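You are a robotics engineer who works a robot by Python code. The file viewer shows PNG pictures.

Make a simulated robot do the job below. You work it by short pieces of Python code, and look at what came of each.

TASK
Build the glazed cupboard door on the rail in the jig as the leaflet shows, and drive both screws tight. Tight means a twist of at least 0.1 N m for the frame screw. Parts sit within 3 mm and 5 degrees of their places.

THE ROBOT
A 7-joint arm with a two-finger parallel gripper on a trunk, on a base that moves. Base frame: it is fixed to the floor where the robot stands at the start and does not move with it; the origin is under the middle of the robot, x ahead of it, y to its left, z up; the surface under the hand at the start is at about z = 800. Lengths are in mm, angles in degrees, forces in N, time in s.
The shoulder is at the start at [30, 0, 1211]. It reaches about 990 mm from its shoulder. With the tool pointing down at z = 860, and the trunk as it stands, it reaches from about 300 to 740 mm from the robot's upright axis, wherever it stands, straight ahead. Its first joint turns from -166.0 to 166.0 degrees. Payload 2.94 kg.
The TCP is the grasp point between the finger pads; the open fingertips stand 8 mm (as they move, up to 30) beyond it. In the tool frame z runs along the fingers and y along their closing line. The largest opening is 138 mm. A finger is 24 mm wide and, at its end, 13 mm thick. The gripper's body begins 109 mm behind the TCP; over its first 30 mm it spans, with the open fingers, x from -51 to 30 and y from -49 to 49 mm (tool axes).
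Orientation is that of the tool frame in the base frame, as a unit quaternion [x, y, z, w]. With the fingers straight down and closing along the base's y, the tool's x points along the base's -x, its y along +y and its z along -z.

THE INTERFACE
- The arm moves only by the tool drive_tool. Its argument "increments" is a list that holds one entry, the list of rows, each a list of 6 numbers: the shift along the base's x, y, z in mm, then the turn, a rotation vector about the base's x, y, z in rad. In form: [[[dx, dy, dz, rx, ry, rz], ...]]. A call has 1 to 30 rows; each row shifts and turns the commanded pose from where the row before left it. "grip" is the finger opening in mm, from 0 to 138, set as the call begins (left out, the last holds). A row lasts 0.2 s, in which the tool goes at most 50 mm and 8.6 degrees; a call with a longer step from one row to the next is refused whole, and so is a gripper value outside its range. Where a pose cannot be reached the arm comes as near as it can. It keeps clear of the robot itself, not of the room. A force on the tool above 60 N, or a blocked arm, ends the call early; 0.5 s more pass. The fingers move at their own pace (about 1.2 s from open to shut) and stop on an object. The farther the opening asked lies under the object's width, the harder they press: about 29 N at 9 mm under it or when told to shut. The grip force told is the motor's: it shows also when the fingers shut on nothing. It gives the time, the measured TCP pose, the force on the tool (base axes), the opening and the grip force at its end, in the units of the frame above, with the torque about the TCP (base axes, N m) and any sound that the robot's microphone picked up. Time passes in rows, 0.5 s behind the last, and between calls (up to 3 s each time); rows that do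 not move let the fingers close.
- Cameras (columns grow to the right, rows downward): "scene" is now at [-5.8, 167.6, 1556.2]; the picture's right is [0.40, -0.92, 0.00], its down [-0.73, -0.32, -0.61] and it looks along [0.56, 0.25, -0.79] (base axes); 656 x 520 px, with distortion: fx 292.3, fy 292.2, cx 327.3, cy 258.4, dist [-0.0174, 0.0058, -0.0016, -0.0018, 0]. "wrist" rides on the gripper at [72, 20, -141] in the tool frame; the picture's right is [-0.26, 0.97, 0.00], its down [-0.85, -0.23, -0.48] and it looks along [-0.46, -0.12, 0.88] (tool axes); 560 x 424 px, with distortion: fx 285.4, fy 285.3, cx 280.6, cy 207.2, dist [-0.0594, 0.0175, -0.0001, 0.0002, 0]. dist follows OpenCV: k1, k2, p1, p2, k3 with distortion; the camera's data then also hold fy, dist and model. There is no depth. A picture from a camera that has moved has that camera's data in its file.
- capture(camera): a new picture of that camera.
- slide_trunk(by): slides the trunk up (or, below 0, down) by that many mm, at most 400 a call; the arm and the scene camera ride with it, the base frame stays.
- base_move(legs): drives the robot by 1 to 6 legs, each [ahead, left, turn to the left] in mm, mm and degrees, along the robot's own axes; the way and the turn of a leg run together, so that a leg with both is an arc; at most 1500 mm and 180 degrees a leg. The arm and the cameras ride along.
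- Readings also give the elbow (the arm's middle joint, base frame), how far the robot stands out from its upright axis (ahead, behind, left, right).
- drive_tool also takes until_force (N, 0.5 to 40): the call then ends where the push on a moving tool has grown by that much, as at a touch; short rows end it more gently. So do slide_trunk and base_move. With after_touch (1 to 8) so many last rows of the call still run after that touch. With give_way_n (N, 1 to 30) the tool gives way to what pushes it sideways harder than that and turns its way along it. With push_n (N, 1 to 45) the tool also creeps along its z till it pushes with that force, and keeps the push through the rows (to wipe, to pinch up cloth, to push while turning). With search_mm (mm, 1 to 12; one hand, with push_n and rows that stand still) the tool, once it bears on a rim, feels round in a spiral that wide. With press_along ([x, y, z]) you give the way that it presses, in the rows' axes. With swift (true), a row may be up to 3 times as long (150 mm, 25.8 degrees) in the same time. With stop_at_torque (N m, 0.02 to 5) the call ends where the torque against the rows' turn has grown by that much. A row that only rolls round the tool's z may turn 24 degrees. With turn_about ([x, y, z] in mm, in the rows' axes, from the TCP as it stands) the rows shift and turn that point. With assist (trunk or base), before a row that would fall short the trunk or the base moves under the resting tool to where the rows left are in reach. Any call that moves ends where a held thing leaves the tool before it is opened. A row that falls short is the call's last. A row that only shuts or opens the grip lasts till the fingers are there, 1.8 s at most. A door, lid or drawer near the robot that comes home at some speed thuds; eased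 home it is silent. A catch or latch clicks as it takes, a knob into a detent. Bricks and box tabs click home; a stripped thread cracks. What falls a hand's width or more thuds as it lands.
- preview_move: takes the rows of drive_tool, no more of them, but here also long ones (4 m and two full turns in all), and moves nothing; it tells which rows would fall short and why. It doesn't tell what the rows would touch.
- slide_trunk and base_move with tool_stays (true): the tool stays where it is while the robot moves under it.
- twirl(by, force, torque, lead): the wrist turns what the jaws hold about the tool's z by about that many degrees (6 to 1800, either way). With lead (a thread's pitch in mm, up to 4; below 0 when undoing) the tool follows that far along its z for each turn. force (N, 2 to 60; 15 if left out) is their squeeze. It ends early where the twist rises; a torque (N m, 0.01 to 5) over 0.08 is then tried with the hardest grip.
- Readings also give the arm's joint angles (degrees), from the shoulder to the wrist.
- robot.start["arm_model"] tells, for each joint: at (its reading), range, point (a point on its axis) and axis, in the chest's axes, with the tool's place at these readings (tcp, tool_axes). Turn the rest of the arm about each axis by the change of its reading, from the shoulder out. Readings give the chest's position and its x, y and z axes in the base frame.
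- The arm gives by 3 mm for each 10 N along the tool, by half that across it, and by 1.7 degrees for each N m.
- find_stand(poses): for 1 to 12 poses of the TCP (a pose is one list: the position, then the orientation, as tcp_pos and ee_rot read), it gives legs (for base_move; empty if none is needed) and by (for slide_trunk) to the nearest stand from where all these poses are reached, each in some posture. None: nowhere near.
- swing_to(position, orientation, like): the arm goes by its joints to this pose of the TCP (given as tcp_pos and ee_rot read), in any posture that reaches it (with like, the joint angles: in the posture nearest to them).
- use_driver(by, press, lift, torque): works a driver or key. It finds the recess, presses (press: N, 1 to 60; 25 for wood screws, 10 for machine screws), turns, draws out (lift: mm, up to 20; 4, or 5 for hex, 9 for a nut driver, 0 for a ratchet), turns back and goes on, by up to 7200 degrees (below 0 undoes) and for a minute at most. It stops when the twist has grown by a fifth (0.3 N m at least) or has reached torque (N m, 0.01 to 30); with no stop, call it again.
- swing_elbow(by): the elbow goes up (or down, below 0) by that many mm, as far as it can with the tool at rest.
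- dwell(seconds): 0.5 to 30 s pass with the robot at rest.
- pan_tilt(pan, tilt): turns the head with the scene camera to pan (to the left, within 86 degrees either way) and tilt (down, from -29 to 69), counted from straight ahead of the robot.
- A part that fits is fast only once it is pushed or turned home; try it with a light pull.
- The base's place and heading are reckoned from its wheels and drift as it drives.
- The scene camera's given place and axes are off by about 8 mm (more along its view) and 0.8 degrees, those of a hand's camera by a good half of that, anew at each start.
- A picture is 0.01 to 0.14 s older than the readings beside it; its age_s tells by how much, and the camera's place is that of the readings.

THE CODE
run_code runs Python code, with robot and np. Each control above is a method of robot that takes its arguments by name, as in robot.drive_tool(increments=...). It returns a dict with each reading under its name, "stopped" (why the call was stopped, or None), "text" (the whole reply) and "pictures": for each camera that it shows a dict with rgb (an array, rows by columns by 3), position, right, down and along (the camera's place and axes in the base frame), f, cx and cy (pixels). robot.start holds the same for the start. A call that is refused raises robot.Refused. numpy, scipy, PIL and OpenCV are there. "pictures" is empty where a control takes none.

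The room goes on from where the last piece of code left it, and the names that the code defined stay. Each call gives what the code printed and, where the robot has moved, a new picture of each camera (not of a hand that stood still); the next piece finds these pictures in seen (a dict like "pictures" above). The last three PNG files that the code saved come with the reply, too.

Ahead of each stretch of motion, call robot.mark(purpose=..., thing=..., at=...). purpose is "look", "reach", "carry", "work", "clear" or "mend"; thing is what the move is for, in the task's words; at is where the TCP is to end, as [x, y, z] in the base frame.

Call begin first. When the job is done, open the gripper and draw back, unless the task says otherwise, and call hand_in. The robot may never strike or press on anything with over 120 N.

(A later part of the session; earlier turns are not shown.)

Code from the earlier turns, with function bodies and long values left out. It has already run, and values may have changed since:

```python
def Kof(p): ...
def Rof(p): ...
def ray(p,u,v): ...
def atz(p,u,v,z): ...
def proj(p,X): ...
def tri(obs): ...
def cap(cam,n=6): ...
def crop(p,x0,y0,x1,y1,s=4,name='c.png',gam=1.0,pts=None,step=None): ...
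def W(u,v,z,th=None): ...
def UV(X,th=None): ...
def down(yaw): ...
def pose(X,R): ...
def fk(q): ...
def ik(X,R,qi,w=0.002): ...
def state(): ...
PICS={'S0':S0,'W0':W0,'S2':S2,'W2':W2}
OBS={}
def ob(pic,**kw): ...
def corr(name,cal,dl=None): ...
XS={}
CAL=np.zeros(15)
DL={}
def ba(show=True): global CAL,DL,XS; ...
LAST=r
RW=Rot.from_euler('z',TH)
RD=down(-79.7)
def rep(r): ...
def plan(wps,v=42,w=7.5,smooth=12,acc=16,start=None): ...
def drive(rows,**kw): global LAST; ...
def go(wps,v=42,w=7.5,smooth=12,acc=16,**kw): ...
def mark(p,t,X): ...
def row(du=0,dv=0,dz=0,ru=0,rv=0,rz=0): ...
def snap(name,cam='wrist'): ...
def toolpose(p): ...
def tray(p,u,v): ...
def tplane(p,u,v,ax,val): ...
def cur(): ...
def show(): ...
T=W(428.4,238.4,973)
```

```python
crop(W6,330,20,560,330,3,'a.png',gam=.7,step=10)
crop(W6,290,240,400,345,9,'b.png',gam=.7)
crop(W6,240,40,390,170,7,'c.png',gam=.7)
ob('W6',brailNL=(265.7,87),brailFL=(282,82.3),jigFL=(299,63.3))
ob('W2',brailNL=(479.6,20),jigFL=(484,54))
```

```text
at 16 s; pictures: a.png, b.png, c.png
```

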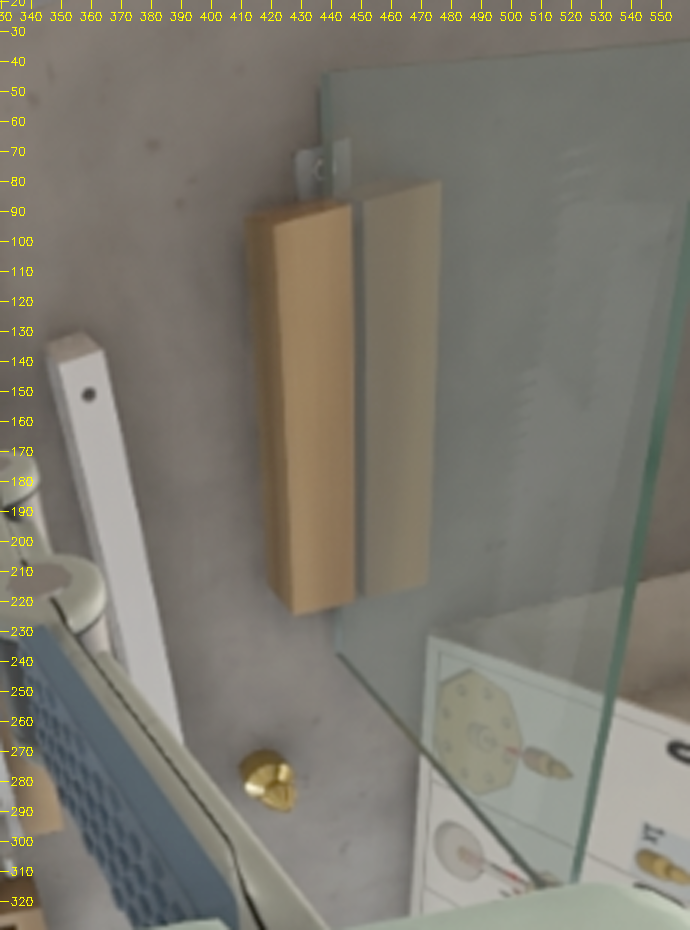

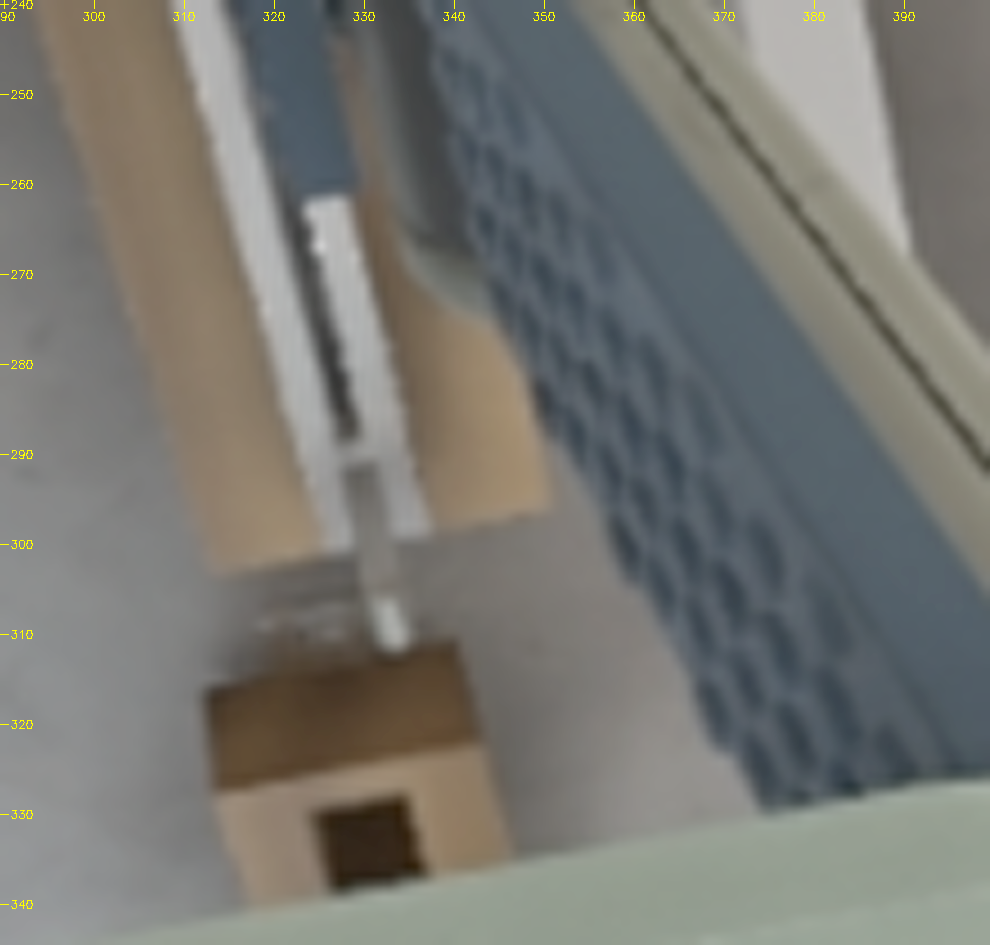

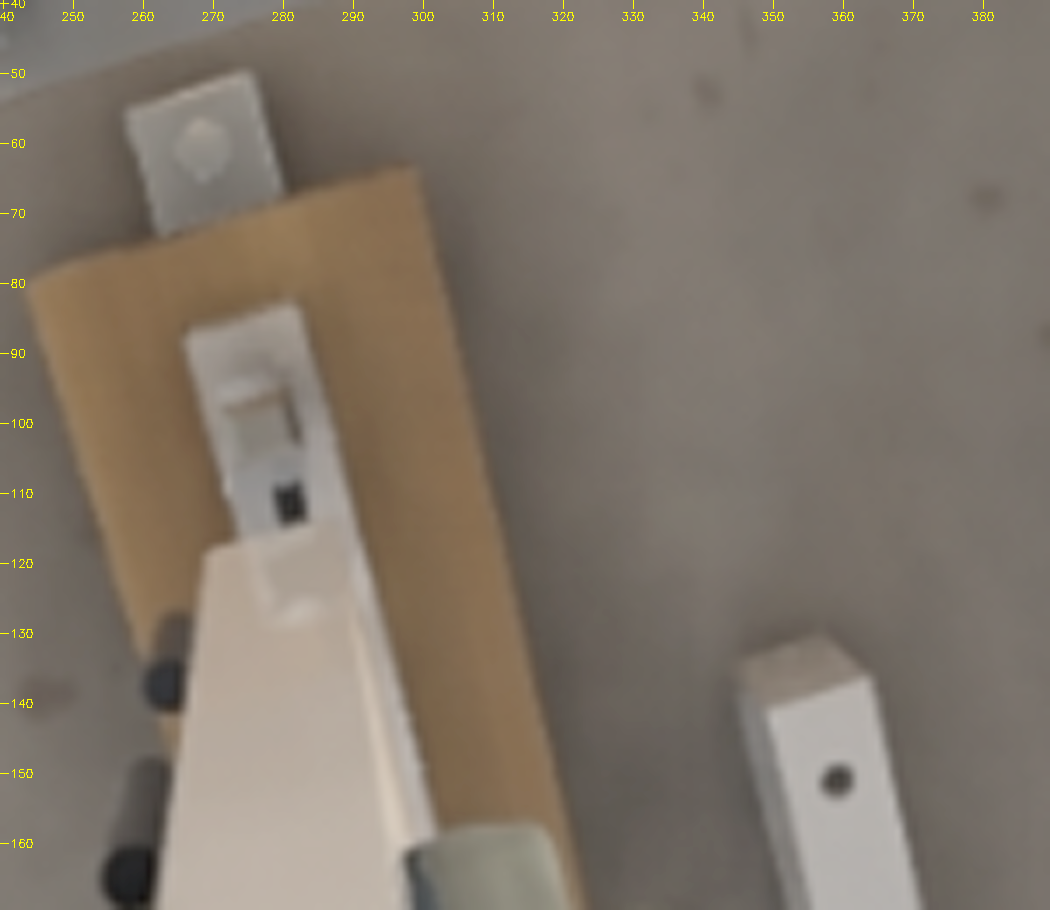

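```python
ob('W6',railholeL=(359.2,151),toprailNL=(349,140.8),toprailFL=(364.3,136),jigFR=(350.8,296.2),jigNR=(313.5,303.5),brailFR=(337.4,298.8),brailNR=(325.8,301),tenR=(333,309.2),paneBL=(437,44),paneBR=(442.3,237.6),spot=(380.6,67.8))
ob('W2',toprailNL=(408.4,106.2),toprailFL=(410.6,119.6),spot=(467,94.3))
ob('S6',railholeL=(258,266.2),paneBL=(230.5,239.4),footNL=(215,287.3))
ob('W6',footNL=(269,118))
OBS['tenL'].pop('W6',None)
ba()
C6=corr('W6',CAL,DL['W6'])
print('tenon',UV(atz(C6,275.8,100.5,875)))
for u,v in[(269,118),(288.2,112.7)]:
    for z in (160,165,170): print(tplane(W6,u,v,2,z))
for u,v in[(261,178.7),(295,169.8),(287.5,203.2)]: print(tplane(W6,u,v,2,-1))
```

```text
cal [-2.89  1.74 -0.37  0.42 -0.35  0.4   1.37  1.34  5.84 -0.34 -0.25 -0.28
  1.51  2.63 -0.03] 
sd [0.7  1.1  1.83 0.08 0.1  0.12 2.23 2.53 2.44 0.18 0.16 0.15 1.04 1.41
 0.1 ]
S0 rms 0.28 [-0.04 -0.1   0.03 -0.    0.01 -0.05] [('jigNR', array([-0.4,  1.2]))]
W0 rms 0.17 [ 0.05  0.12  0.01  0.03 -0.03  0.02] []
S2 rms 0.29 [ 0.07  0.07 -0.04 -0.   -0.01  0.04] [('tenR', array([ 0.1, -1.2]))]
W2 rms 3.88 [-0.   -0.1  -0.07  0.02 -0.02 -0.03] [('jbolt', array([0.5, 1.1])), ('spot', array([ 0.1, 30.5]))]
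W3 rms 0.28 [-0.18  0.1  -0.07  0.04  0.03 -0.03] []
W4 rms 0.27 [ 0.17 -0.27  0.47 -0.07  0.01 -0.02] [('hingeFL', array([ 1.1, -0.1]))]
W6 rms 0.26 [-0.06  0.17 -0.28  0.1   0.01  0.03] []
S6 rms 0.16 [ 0.    0.01 -0.01  0.01  0.01  0.01] []
hingehole [427.6 239.5 972.6] [0.6 0.7 2. ]
handlehole [427.7 169.3 972.8] [0.7 0.8 2. ]
screw1 [428.4 104.  845.4] [1.3 1.  4. ]
screw2 [427.5  59.  850. ] [1.  1.1 2.4]
railhole [554.1 280.6 832. ] [0.9 0.7 2.4]
tip [638.  169.8 800.4] [1.3 1.  2.7]
hang [634.4 -20.4 827.5] [1.7 1.5 2.8]
tube [495.1  -8.4 944.7] [2.5 1.7 4.7]
blockFR [457.5  40.  825.7] [1.  1.2 2.5]
jigFR [482.  339.8 829.5] [0.7 0.7 2.2]
jigNR [413.2 339.1 830. ] [0.7 0.7 2.2]
toprailFR [565.  263.6 833.3] [0.9 0.7 2.3]
brailFR [457.1 354.  844. ] [0.7 0.6 2.2]
railholeL [534.  604.5 831.7] [0.8 0.8 2.4]
paneBL [654.3 706.9 807. ] [1.5 1.  3.2]
paneBR [657.1 404.7 805.5] [1.  0.9 2.4]
paneTL [658.3 708.  985.5] [4.3 4.  5.1]
tenL [446.9 701.9 875.3] [0.9 1.7 3.1]
tenR [446.2 368.3 876.4] [0.7 0.7 2.3]
hingeNL [417.6 257.5 972.2] [0.6 0.7 2. ]
hingeFL [437.  257.3 972.6] [0.7 0.7 2. ]
handleNR [417.8 152.1 973.4] [0.7 0.9 2. ]
handleFR [437.8 151.7 973.3] [0.8 0.9 2. ]
toprailNR [545.  261.8 832.3] [0.9 0.7 2.4]
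jtabN [435.4 318.1 804.4] [0.7 0.7 2.6]
jtabF [459.4 318.4 803.7] [0.7 0.7 2.6]
btabN [415.6 292.2 801.6] [0.7 0.8 2.8]
btabF [439.2 291.9 800.6] [0.7 0.7 2.7]
jbolt [447.  327.7 812.1] [0.7 0.7 3.3]
bbolt [427.3 282.4 804.2] [0.7 0.8 3.1]
brailNR [437.  353.9 843.1] [0.7 0.7 2.2]
hingeFR [437.6 221.7 972.8] [0.7 0.7 2. ]
handleFL [437.5 187.4 972.9] [0.7 0.8 2. ]
knuck [413.5 253.9 937.4] [0.7 0.7 2.1]
gold [410.8 165.1 921.9] [0.8 0.9 2.1]
brailNL [436.4 716.2 842.2] [0.9 0.8 2.5]
jigFL [480.8 730.4 830.5] [0.9 0.9 2.6]
toprailNL [522.9 621.9 831.4] [0.8 0.8 2.5]
toprailFL [543.3 623.3 832.1] [0.8 0.8 2.5]
spot [570.3 701.7 841.4] [1.2 0.9 2.6]
footNL [434.2 690.  898. ] [0.8 0.8 2.9]
tenon [444.87 702.23 875.  ]
[ 20.85 -10.94 160.  ]
[ 20.01 -11.4  165.  ]
[ 19.18 -11.85 170.  ]
[ 20.63   9.54 160.  ]
[ 19.79   9.43 165.  ]
[ 18.95   9.31 170.  ]
[18.64 -9.59 -1.  ]
[18.61  9.09 -1.  ]
[ 0.66  0.18 -1.  ]
at 16 s; pictures: none, as the robot has not moved
```

```python
OBS['spot']['W2']=(447.7,129); XS.pop('spot')
X,R=cur()
go([(W(446.8,692,1058),R),(W(446.9,696.3,1047),R)],v=20,acc=12,smooth=3); show()
drive([row(dz=-5)]*8,until_force=6); show()
```

```text
t 16.9 uvz [ 447.5  696.6 1044.8] rot [-0.18 -0.15  0.25] F [ 0.1 -0.4 -1.2] T [ 0.02 -0.01  0.03] grip 19.8 28.6 stop None
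    joint angles: [-47.6, 32.6, 3.2, 93.4, -2.4, 54.1, 141.2] | joints allow a turn about the tool's z of: [70.0, -350.0]
now [ 448.1  697.2 1046.8] [-0.23 -0.09  0.27]
t 19.1 uvz [ 446.6  696.4 1011.9] rot [-0.18 -0.15  0.25] F [-0.1 -1.2 -1.1] T [-0.   -0.02  0.01] grip 19.8 28.9 stop stopped in row 8: the force on the tool changed by as much as was asked; the commanded pose now lies on the row's line, as far along as the tool got
    joint angles: [-47.9, 35.5, 2.8, 94.8, -2.4, 49.8, 141.3] | joints allow a turn about the tool's z of: [70.0, -360.0] | heard: snap | stopped in row 8: the force on the tool changed by as much as was asked; the commanded pose now lies on the row's line, as far along as the tool got
now [ 448.4  696.5 1013. ] [-0.13 -0.21  0.15]
at 19 s; pictures: scene, wrist
```

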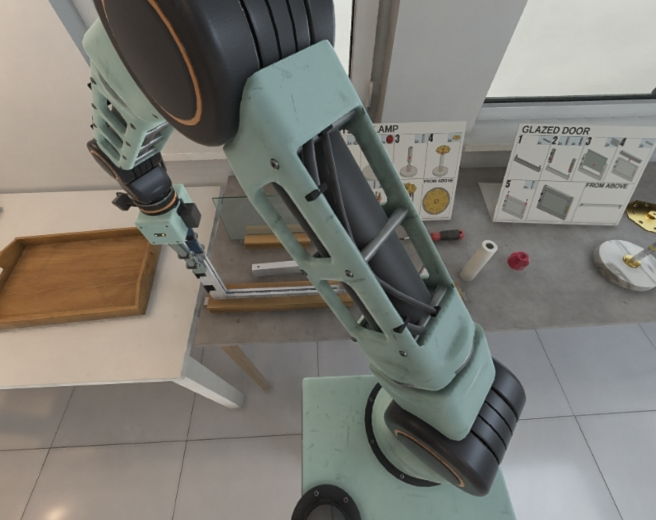

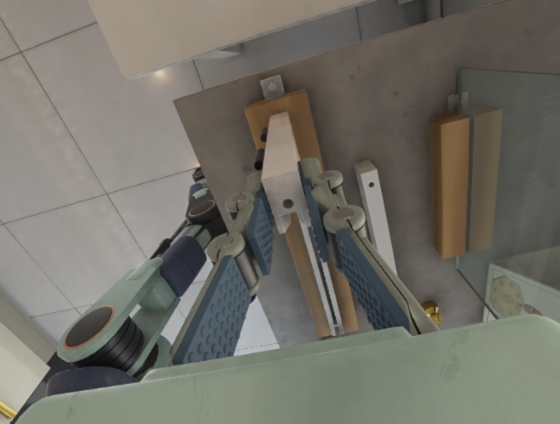

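```python
mark('work','hinge stile',W(447,696.4,1010))
drive([row(dz=-2)]*4,until_force=10); show()
drive([row(dz=1.5)]*5,until_force=12); show()
snap('W7');snap('S7','scene');crop(W7,230,70,340,240,6,'a.png');crop(S7,170,220,270,320,8,'b.png')
```

```text
t 20.6 uvz [ 446.7  696.4 1011.9] rot [-0.25 -0.06  0.25] F [-0.  -2.8  0.9] T [-0.05  0.04  0.05] grip 19.8 28.6 stop stopped in row 4: the force on the tool changed by as much as was asked; the commanded pose now lies on the row's line, as far along as the tool got
    joint angles: [-48.0, 35.6, 2.7, 94.7, -2.4, 49.9, 141.3] | joints allow a turn about the tool's z of: [70.0, -360.0] | stopped in row 4: the force on the tool changed by as much as was asked; the commanded pose now lies on the row's line, as far along as the tool got
now [ 448.6  696.6 1013. ] [-0.18 -0.19  0.16]
t 21.9 uvz [ 446.   697.2 1017.2] rot [-0.25 -0.06  0.25] F [-0.6 -1.4 -4.8] T [-0.03  0.01  0.03] grip 19.8 28.5 stop None
    joint angles: [-47.9, 34.9, 2.7, 94.6, -2.3, 50.5, 141.1] | joints allow a turn about the tool's z of: [70.0, -360.0]
now [ 447.7  696.9 1018.3] [-0.24 -0.1   0.25]
at 22 s; pictures: scene, wrist, a.png, b.png
```

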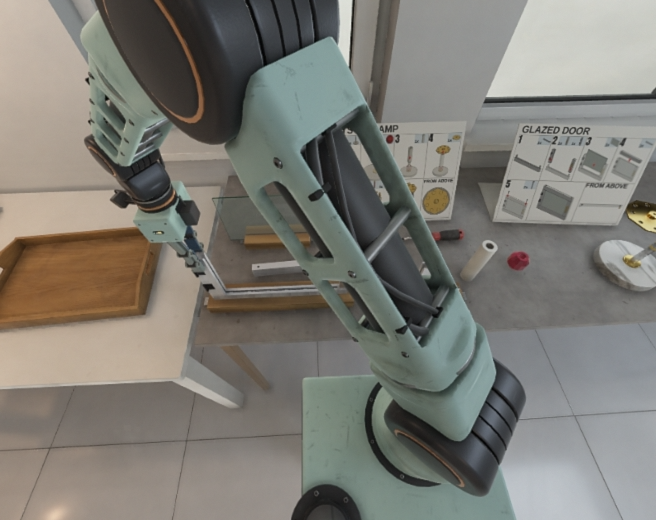

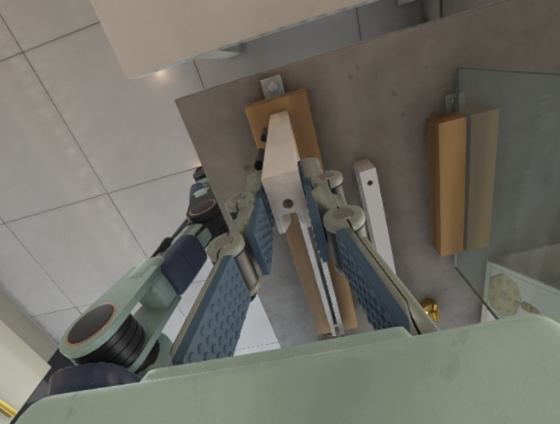

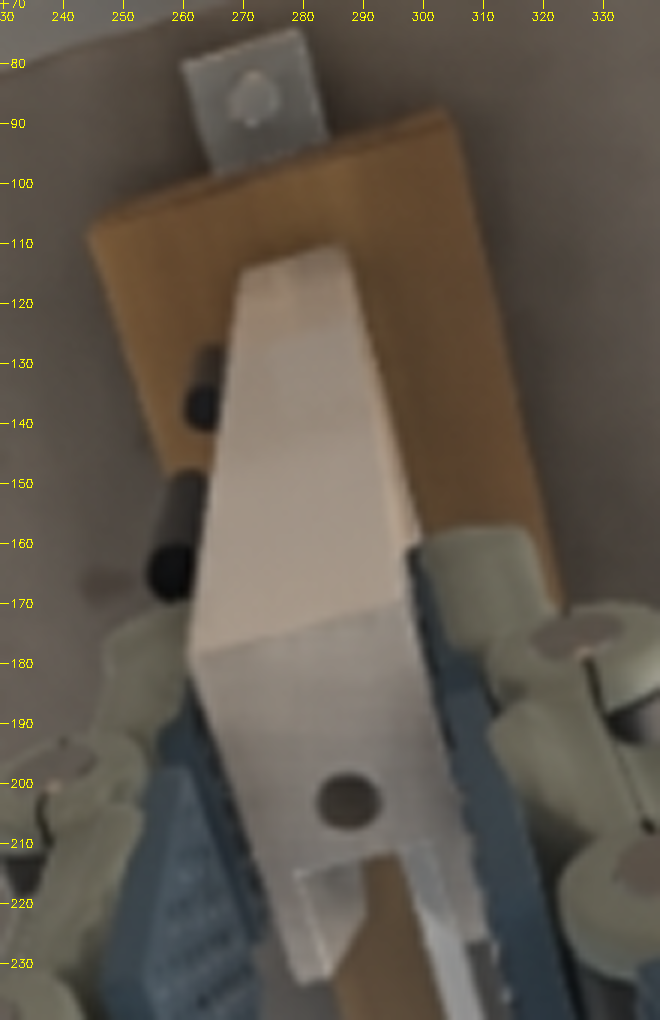

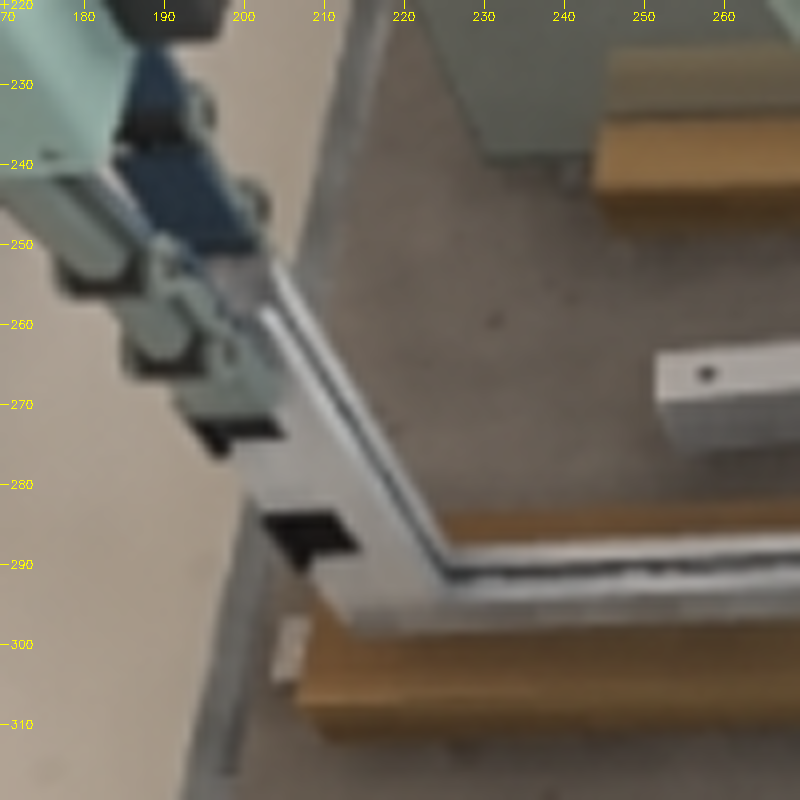

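```python
drive([row(dz=-2)]*4,until_force=10); show()
snap('W8');
mark('clear','hinge stile',W(447,696.5,1070))
drive([row()],grip=44)
T=W(428.3,169,1030)
mark('reach','handle stile',W(428.3,169,972))
go([(W(447.5,696.5,1085),RD),(W(446,600,1090),RD),(W(432,260,1060),RD),(W(428.3,175,1045),RD),(W(428.3,169,1015),RD)],smooth=10); show()
snap('W9');snap('S9','scene');crop(W9,220,110,360,250,7,'a.png');crop(S9,170,230,360,320,6,'b.png')
```

```text
t 22.9 uvz [ 446.4  696.  1011.5] rot [-0.18 -0.15  0.25] F [-1.3 -2.1  0.9] T [-0.01  0.02  0.02] grip 19.8 28.8 stop None
    joint angles: [-48.1, 35.5, 2.6, 94.8, -2.3, 49.8, 141.2] | joints allow a turn about the tool's z of: [70.0, -360.0]
now [ 448.2  697.7 1012.8] [-0.21 -0.18  0.29]
t 23.8 uvz [ 447.3  697.7 1011.7] rot [-0.01 -0.16 -0.23] F [-0.3 -1.   2. ] T [ 0.03  0.04 -0.02] grip 43.3 0.0 stop None
    mean force: [0.3, -0.67, 1.49] | joint angles: [-48.2, 35.6, 2.5, 94.7, -2.2, 49.7, 141.7] | joints allow a turn about the tool's z of: [70.0, -360.0]
t 27.8 uvz [ 425.4  165.6 1012.2] rot [0.03 0.32 0.25] F [-0.1  1.2 -0.7] T [-0.04 -0.    0.  ] grip 43.8 0.1 stop None
    joint angles: [2.2, 14.5, -21.4, 131.5, 8.9, 35.6, 59.3] | joints allow a turn about the tool's z of: [160.0, -300.0]
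now [ 427.7  165.9 1013.2] [-0.03  0.23  0.27]
at 28 s; pictures: scene, wrist, a.png, b.png
```

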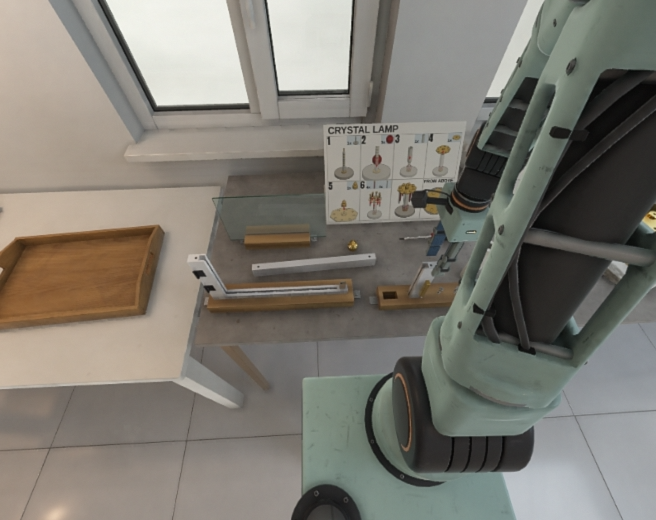

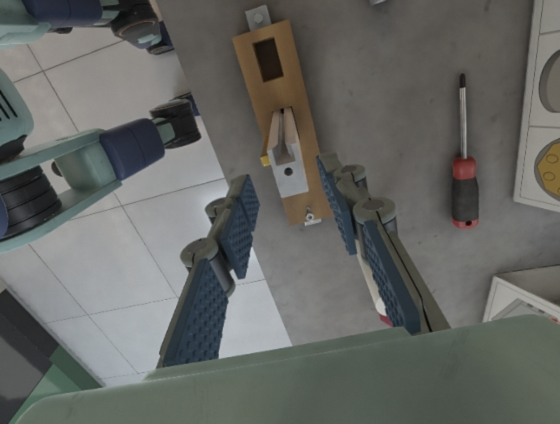

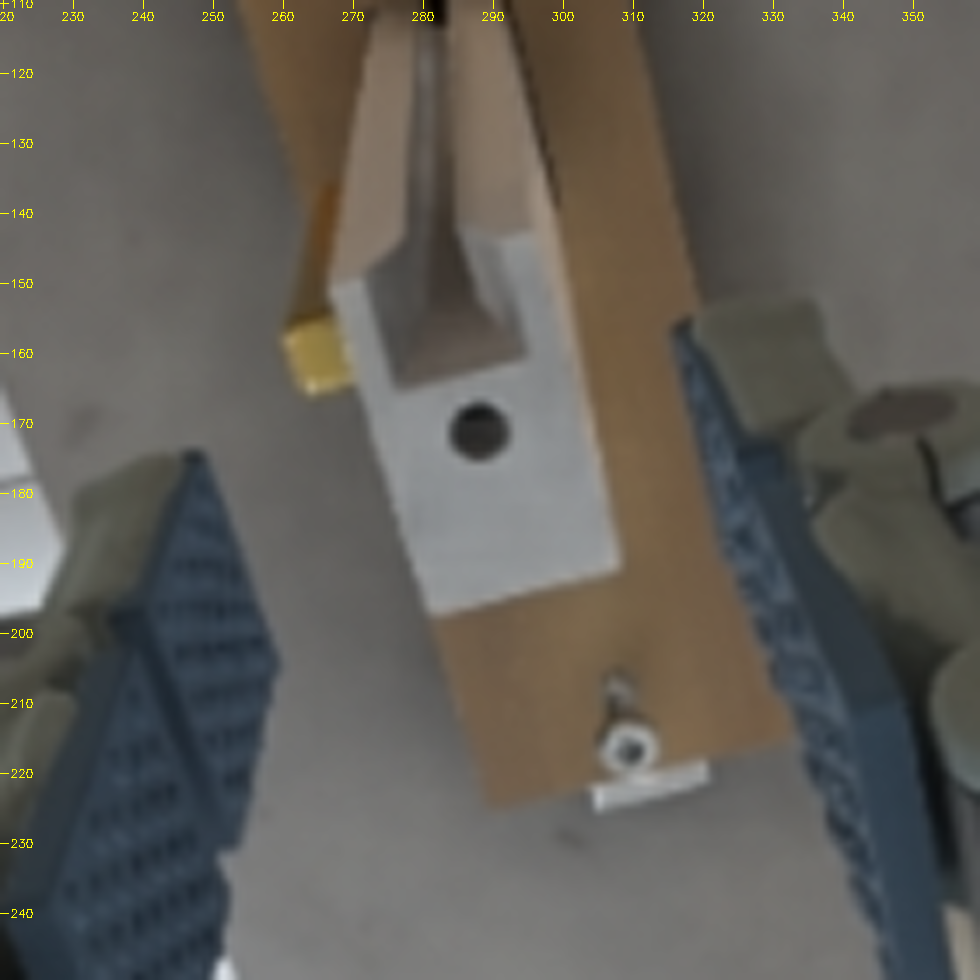

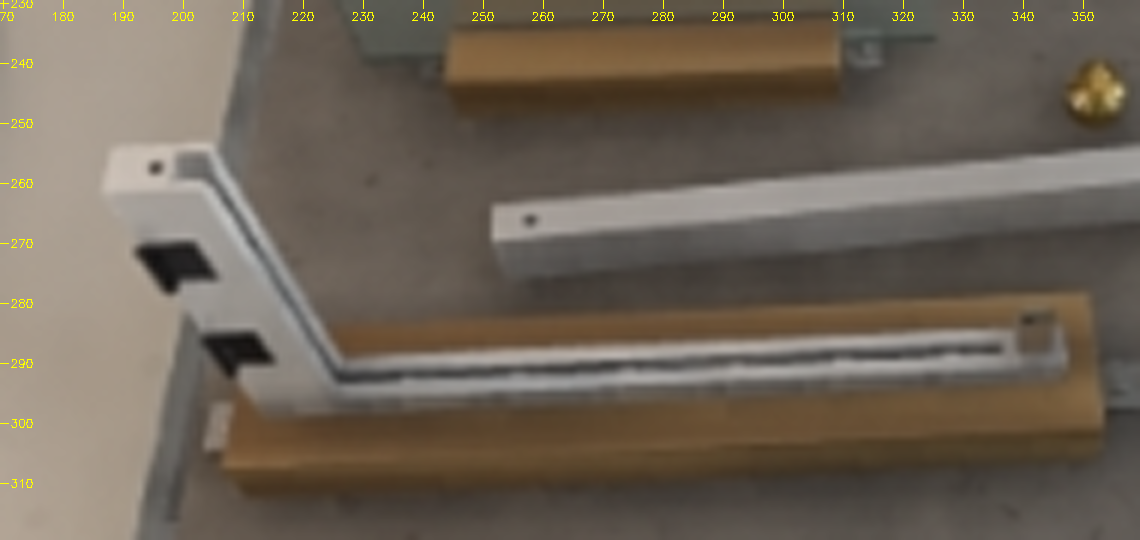

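```python
ob('W9',handlehole=(288,171.2),handleNR=(281.2,197.8),handleFR=(308.6,190.6),handleFL=(295.8,142.2),screw2=(309.6,216.5),gold=(265.5,160.3))
for k in ('W5','W7','S7'): PICS.pop(k,None)
ba(False);print(CAL,DL['W9'])
for k in ('handlehole','screw2','screw1','brailFR','brailNR','brailNL','tenR'):print(k,UV(XS[k]))
C=corr(W9,CAL);print(UV(atz(C,288,171.2,972.8)))
```

```text
[-2.74  1.85  0.02  0.43 -0.33  0.26  2.08  1.13  6.44 -0.36 -0.3  -0.39
  2.43  2.48 -0.  ] [-0.83 -0.05 -0.08 -0.    0.06 -0.05]
handlehole [428.59 169.19 972.74]
screw2 [428.94  58.72 849.32]
screw1 [429.36 103.75 845.37]
brailFR [457.35 353.7  843.76]
brailNR [437.25 353.59 842.88]
brailNL [435.83 715.97 841.47]
tenR [446.51 368.08 876.19]
[429.73 169.15 972.8 ]
at 28 s; pictures: none, as the robot has not moved
```

```python
go([(W(429.2,169.5,972),RD)],v=25,acc=14); show()
drive([row()],grip=0); show()
mark('carry','handle stile',W(447.5,371.5,1013))
go([(W(429.2,169.5,1030),RD),(W(432,190,1068),RD),(W(447.5,342,1065),RD)],smooth=10)
show()
snap('W10');snap('S10','scene');crop(W10,230,60,350,240,6,'a.png',gam=.8);crop(S10,300,200,420,320,8,'b.png')
```

```text
t 29.1 uvz [427.7 172.  972. ] rot [-0.01 -0.16  0.16] F [ 0.5 -0.3 -0.1] T [ 0.01 -0.02  0.01] grip 43.8 0.0 stop None
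    joint angles: [4.1, 20.3, -18.5, 133.0, 13.6, 28.1, 55.9] | joints allow a turn about the tool's z of: [160.0, -300.0]
now [428.8 172.2 972.5] [-0.11 -0.13  0.24]
t 29.8 uvz [427.8 172.1 971.9] rot [-0.01 -0.16  0.16] F [1.5 0.4 0. ] T [-0.01  0.    0.01] grip 20.2 29.2 stop None
    mean force: [0.12, 0.27, 0.09] | joint angles: [4.1, 20.3, -18.5, 133.1, 13.7, 28.1, 55.9] | joints allow a turn about the tool's z of: [160.0, -300.0]
now [428.8 172.4 972.4] [-0.1  -0.13  0.24]
t 32.0 uvz [ 446.5  343.6 1066.1] rot [-0.09 -0.07 -0.23] F [-0.7 -0.1 -1.3] T [0.   0.02 0.02] grip 20.2 29.1 stop None
    joint angles: [-18.9, 6.6, -11.3, 129.2, 1.8, 44.2, 96.4] | joints allow a turn about the tool's z of: [80.0, -270.0]
now [ 448.1  344.7 1065.5] [-0.08 -0.   -0.15]
at 32 s; pictures: scene, wrist, a.png, b.png
```

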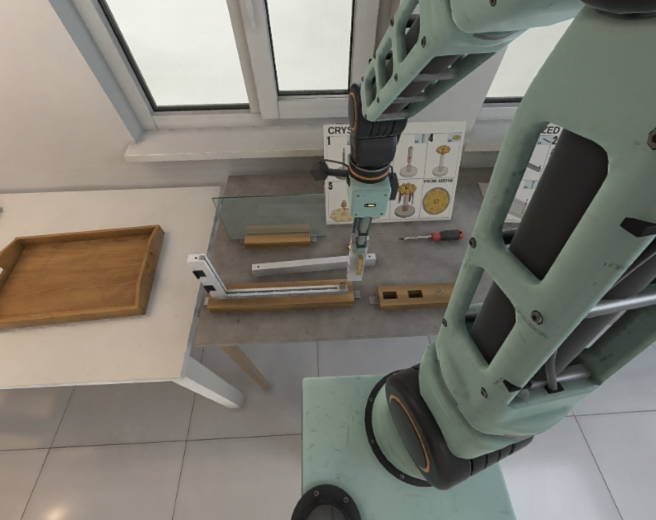

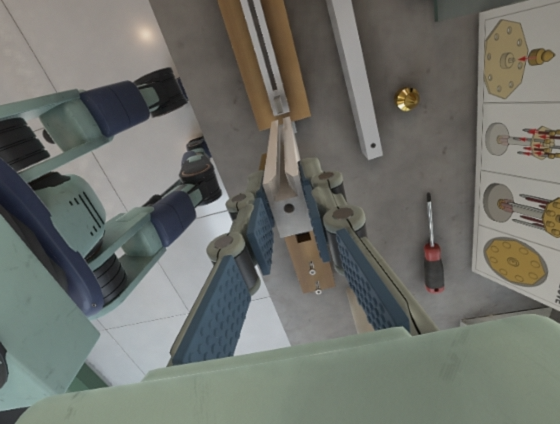

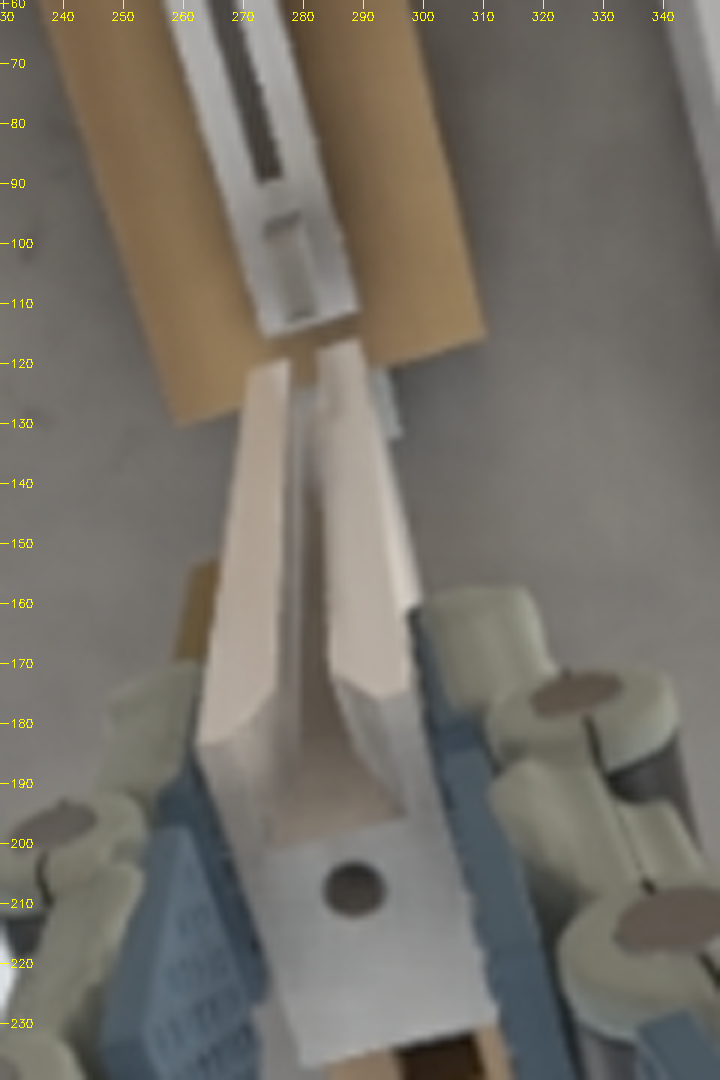

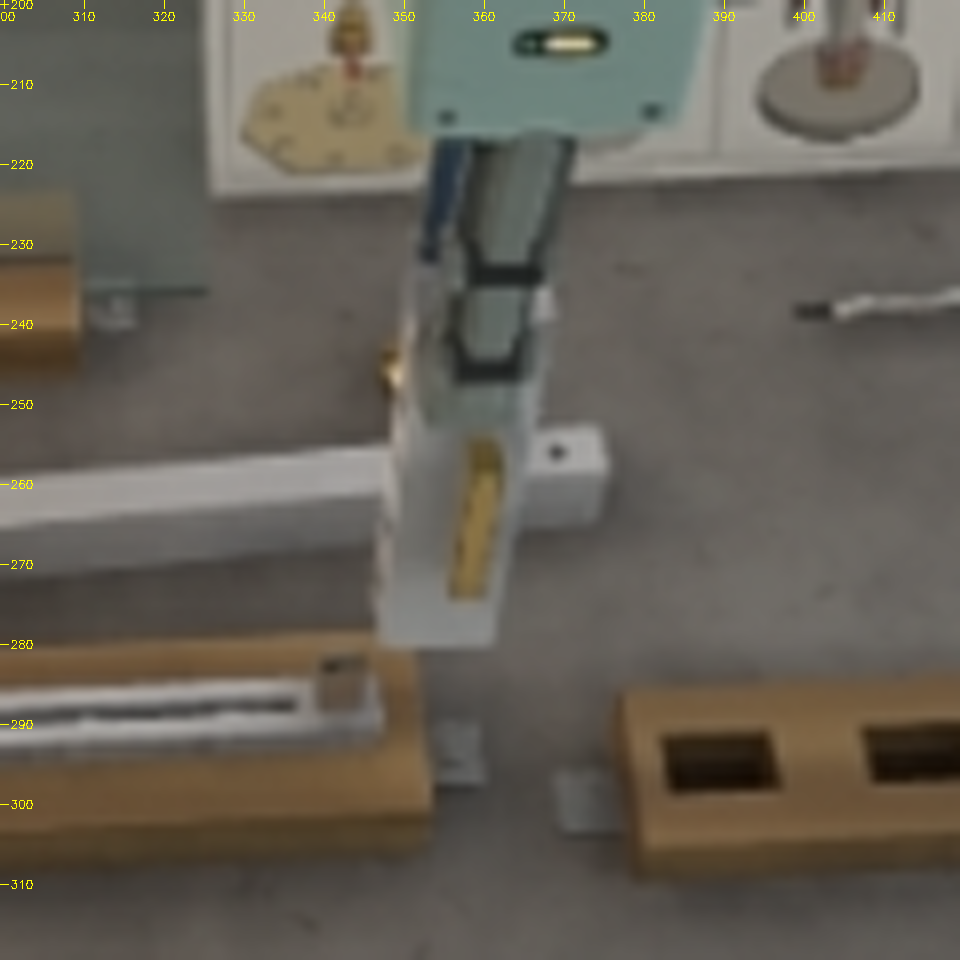

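```python
C=corr(W10,CAL);X,R=toolpose(W10)
a=atz(C,273.6,116,843);b=atz(C,289.3,111.3,843);print('rail end',UV(a),UV(b),UV((a+b)/2))
print('tenon',UV(atz(C,278.3,107,876)),'groove end',UV(atz(C,274.4,89.6,843)))
f=[X+R.apply(tplane(W10,u,v,2,167.5)) for u,v in[(270.4,121),(289.5,115.8)]];print('foot',UV(f[0]),UV(f[1]),UV((f[0]+f[1])/2))
print([tplane(W10,u,v,2,167.5) for u,v in[(270.4,121),(289.5,115.8)]],tplane(W10,288.5,207.6,2,0),tplane(W10,262.2,183.3,2,0))
crop(W10,280,120,460,310,6,'a.png')
```

```text
rail end [437.72 355.47 843.  ] [457.96 355.67 843.  ] [447.84 355.57 843.  ]
tenon [447.98 368.95 876.  ] groove end [447.34 384.91 843.  ]
foot [437.06 360.52 897.97] [458.   360.25 897.98] [447.53 360.38 897.97]
[array([ 15.99, -11.11, 167.5 ]), array([ 15.77,   9.83, 167.5 ])] [-2.82  0.05  0.  ] [15.33 -9.81  0.  ]
at 32 s; pictures: a.png
```

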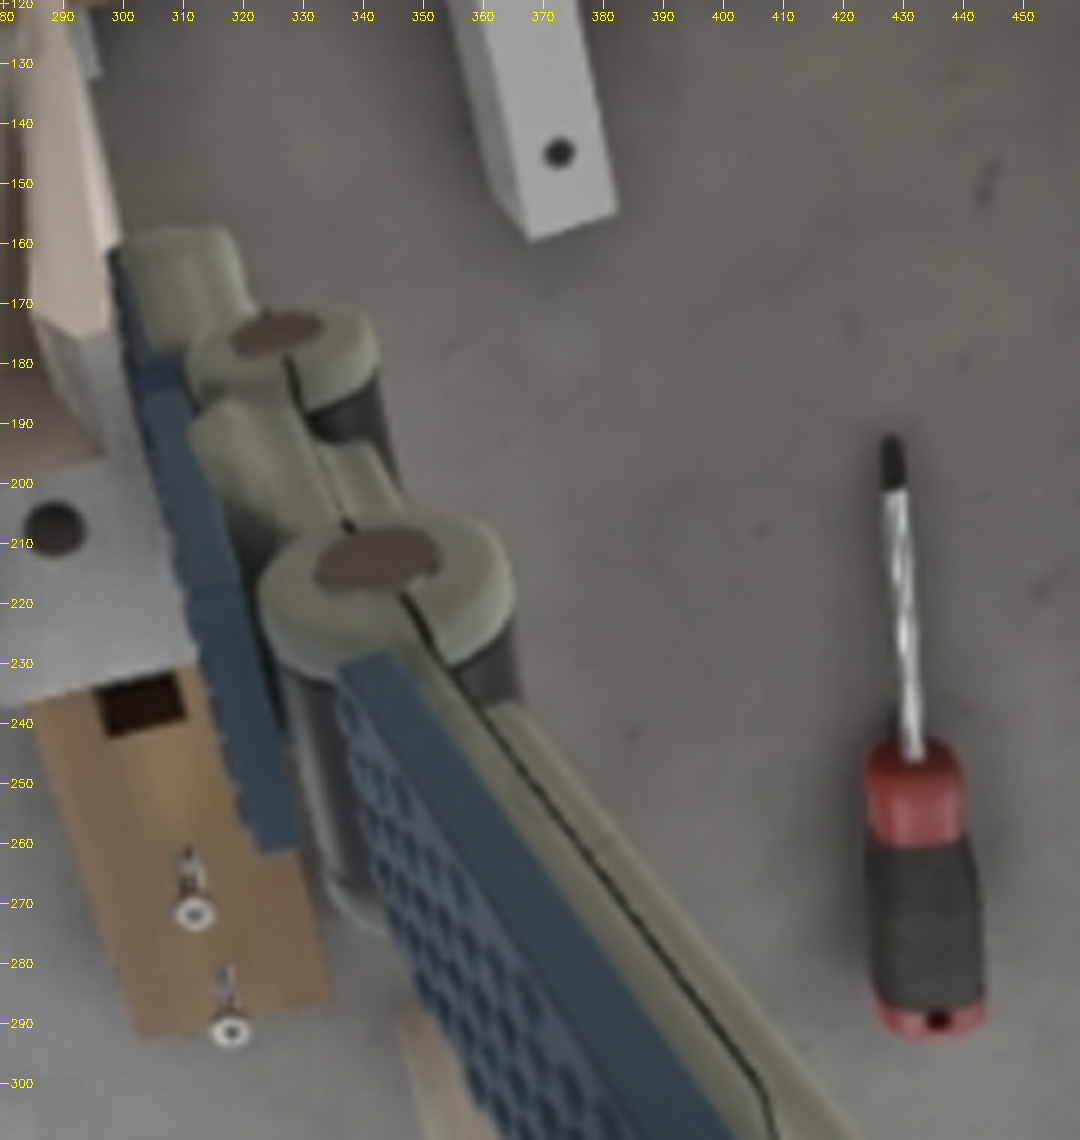

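```python
ob('W10',screw1=(311.8,271.9),screw2=(318,291.4),tip=(427.8,192),hang=(435.9,289.3),railhole=(372.7,144.8),toprailNR=(367.7,159.8),toprailFR=(382.8,154.5),jigFR=(310.6,115.3),jigNR=(258.8,130.6),blockFR=(335,285.8))
for k in ('S10','S9','W8'): PICS.pop(k,None)
go([(W(448.2,370,1060),RD),(W(448.2,376.3,1050),RD)],v=20,acc=12,smooth=3); show()
X,R=cur(); d=np.array([448.2,375.2,0])-UV(X); print(d)
drive([row(d[0],d[1],-2)]+[row(dz=-5)]*8+[row(dz=-2)]*2,until_force=10); show()
```

```text
t 33.2 uvz [ 446.5  375.3 1049.1] rot [ 0.4  -0.12 -0.32] F [-0.2 -0.7 -0.9] T [ 0.01  0.02 -0.02] grip 20.2 29.0 stop None
    joint angles: [-21.6, 9.2, -9.1, 129.3, 2.7, 41.4, 100.5] | joints allow a turn about the tool's z of: [80.0, -280.0]
now [ 447.1  375.9 1050.5] [ 0.39 -0.12 -0.24]
[    1.15    -0.72 -1050.47]
t 35.7 uvz [ 447.1  375.  1011.6] rot [ 0.4  -0.12 -0.23] F [0.2 0.3 0.3] T [-0.03  0.02  0.04] grip 20.2 28.6 stop stopped in row 10: the force on the tool changed by as much as was asked; the commanded pose now lies on the row's line, as far along as the tool got
    joint angles: [-20.9, 14.2, -8.7, 130.9, 4.3, 34.9, 98.9] | joints allow a turn about the tool's z of: [130.0, -330.0] | heard: snap | stopped in row 10: the force on the tool changed by as much as was asked; the commanded pose now lies on the row's line, as far along as the tool got
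now [ 447.9  374.5 1013.2] [ 0.25 -0.05 -0.18]
at 36 s; pictures: scene, wrist
```

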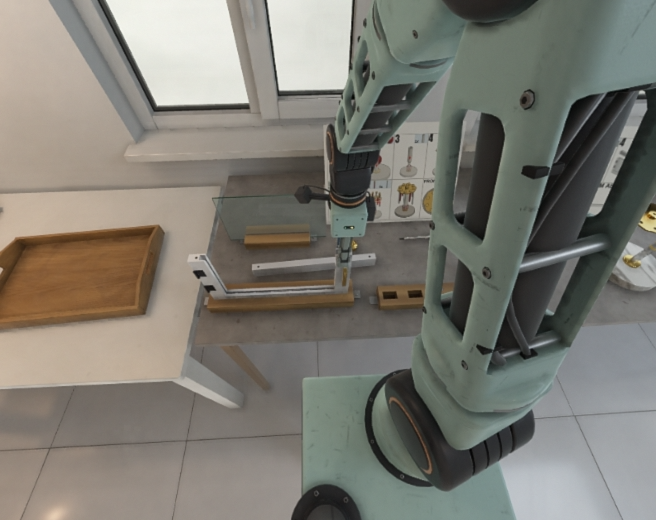

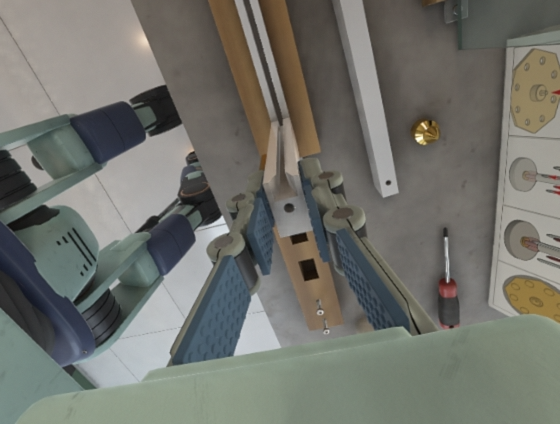

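```python
snap('W11');crop(W11,230,100,470,345,5,'a.png',step=10)
mark('work','handle stile',W(447.9,374.5,1013))
drive([row(dz=2)]*2+[row(dz=1)],until_force=8); show()
f=LAST['wrist_force'][2]
drive([row(dz=-2)]*3,until_force=10); show()
```

```text
t 36.6 uvz [ 447.6  373.9 1015.5] rot [ 0.48 -0.04 -0.23] F [-0.7  4.6 -5. ] T [ 0.13  0.08 -0.03] grip 20.2 29.3 stop None
    joint angles: [-20.6, 13.8, -8.8, 130.7, 4.6, 35.6, 98.4] | joints allow a turn about the tool's z of: [130.0, -330.0]
now [ 448.8  374.4 1016.7] [ 0.42  0.07 -0.21]
t 37.5 uvz [ 448.7  374.5 1012.1] rot [ 0.56 -0.13 -0.32] F [-1.   2.8  0.8] T [0.13 0.07 0.03] grip 20.2 28.8 stop None
    joint angles: [-20.6, 14.3, -8.7, 130.9, 4.7, 34.9, 98.4] | joints allow a turn about the tool's z of: [130.0, -330.0]
now [ 448.6  375.3 1013.7] [ 0.52  0.06 -0.3 ]
at 38 s; pictures: scene, wrist, a.png
```

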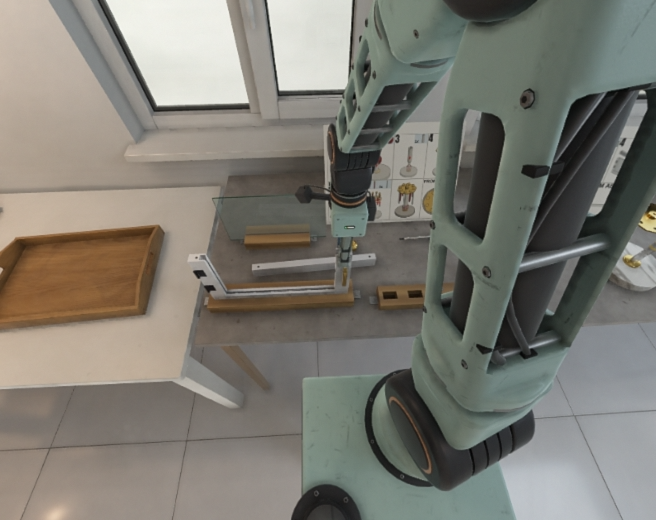

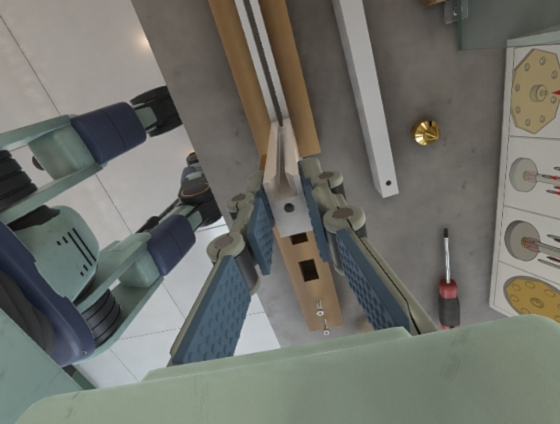

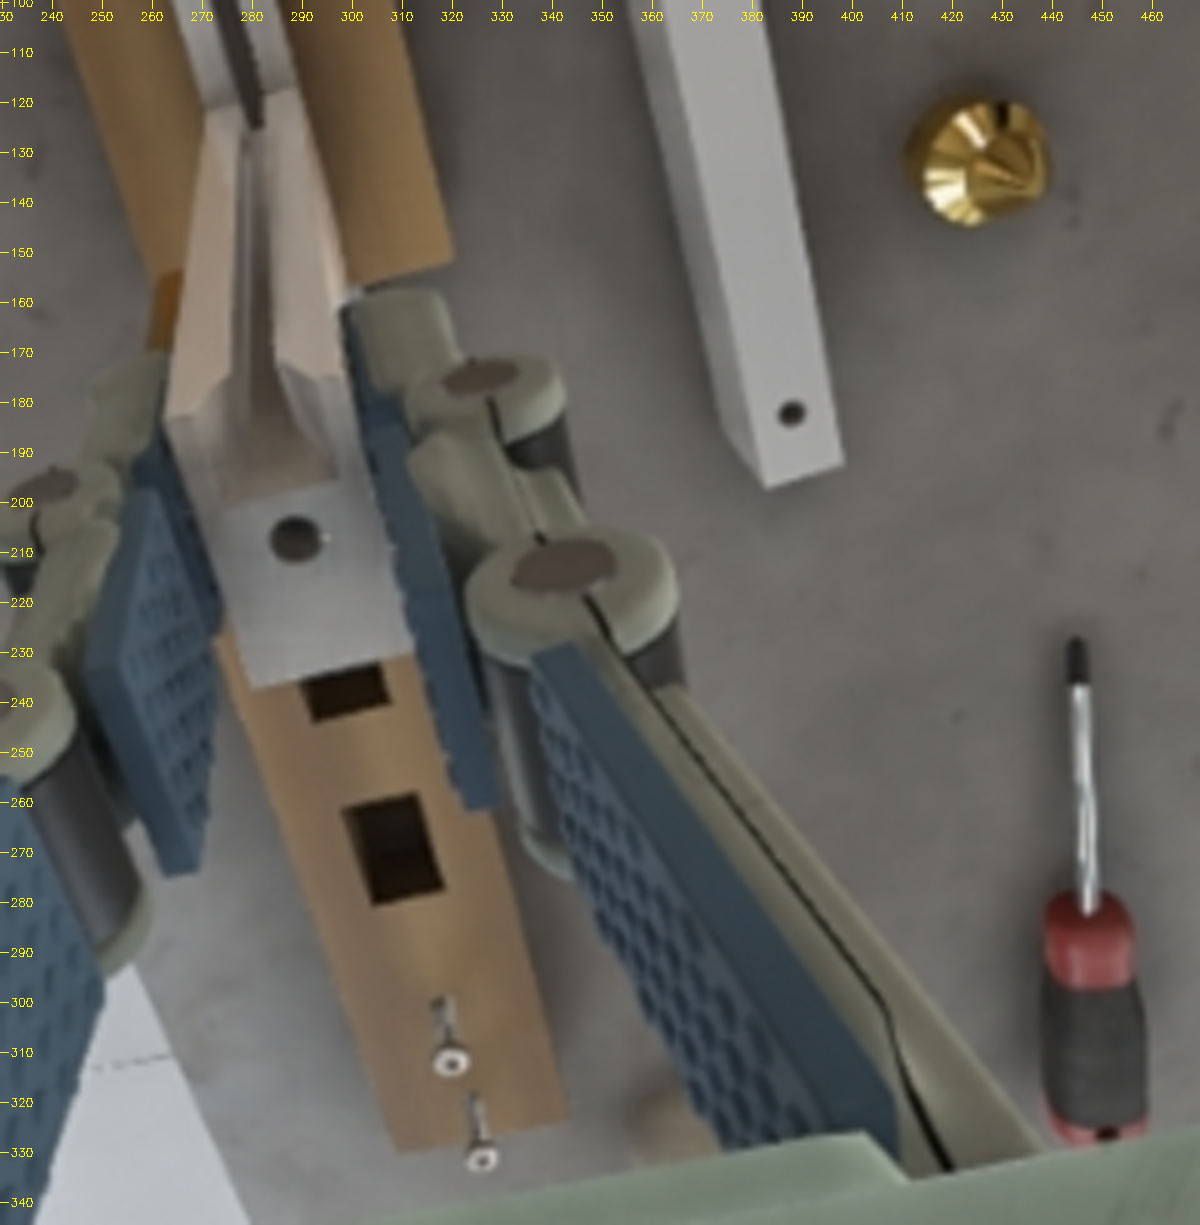

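```python
ob('W11',screw1=(319.8,311.8),screw2=(326,331.3),tip=(444.7,227),railhole=(387.8,182.1),toprailNR=(382.8,197.7),toprailFR=(398.8,192),jigFR=(320.4,150.8),blockFR=(343.8,323.3))
mark('clear','handle stile',W(448.5,375,1075))
drive([row()],grip=44)
mark('reach','glass pane',W(657,556,985))
go([(W(448.5,375,1078),RD),(W(560,470,1080),RD),(W(657,556,1065),RD),(W(657,556,1035),RD)],smooth=10); show()
snap('W12');snap('S12','scene');crop(W12,190,0,400,360,3,'a.png',step=10);crop(S12,170,170,380,320,6,'b.png')
```

```text
t 38.3 uvz [ 447.4  373.5 1011.1] rot [-0.09 -0.07 -0.32] F [ 0.6 -0.2  0.7] T [0.01 0.02 0.03] grip 43.7 0.0 stop None
    mean force: [-0.3, 0.67, 0.47] | joint angles: [-21.1, 14.5, -8.9, 130.8, 3.9, 34.8, 99.3] | joints allow a turn about the tool's z of: [130.0, -330.0]
t 41.1 uvz [ 659.   556.  1032.5] rot [0.12 0.4  0.16] F [0.6 0.2 0.1] T [ 0.02 -0.    0.  ] grip 43.7 0.0 stop None
    joint angles: [-28.5, 46.5, -5.6, 70.8, 4.8, 63.2, 112.0] | joints allow a turn about the tool's z of: [80.0, -320.0]
now [ 657.8  556.6 1033.2] [0.11 0.45 0.22]
at 41 s; pictures: scene, wrist, a.png, b.png
```

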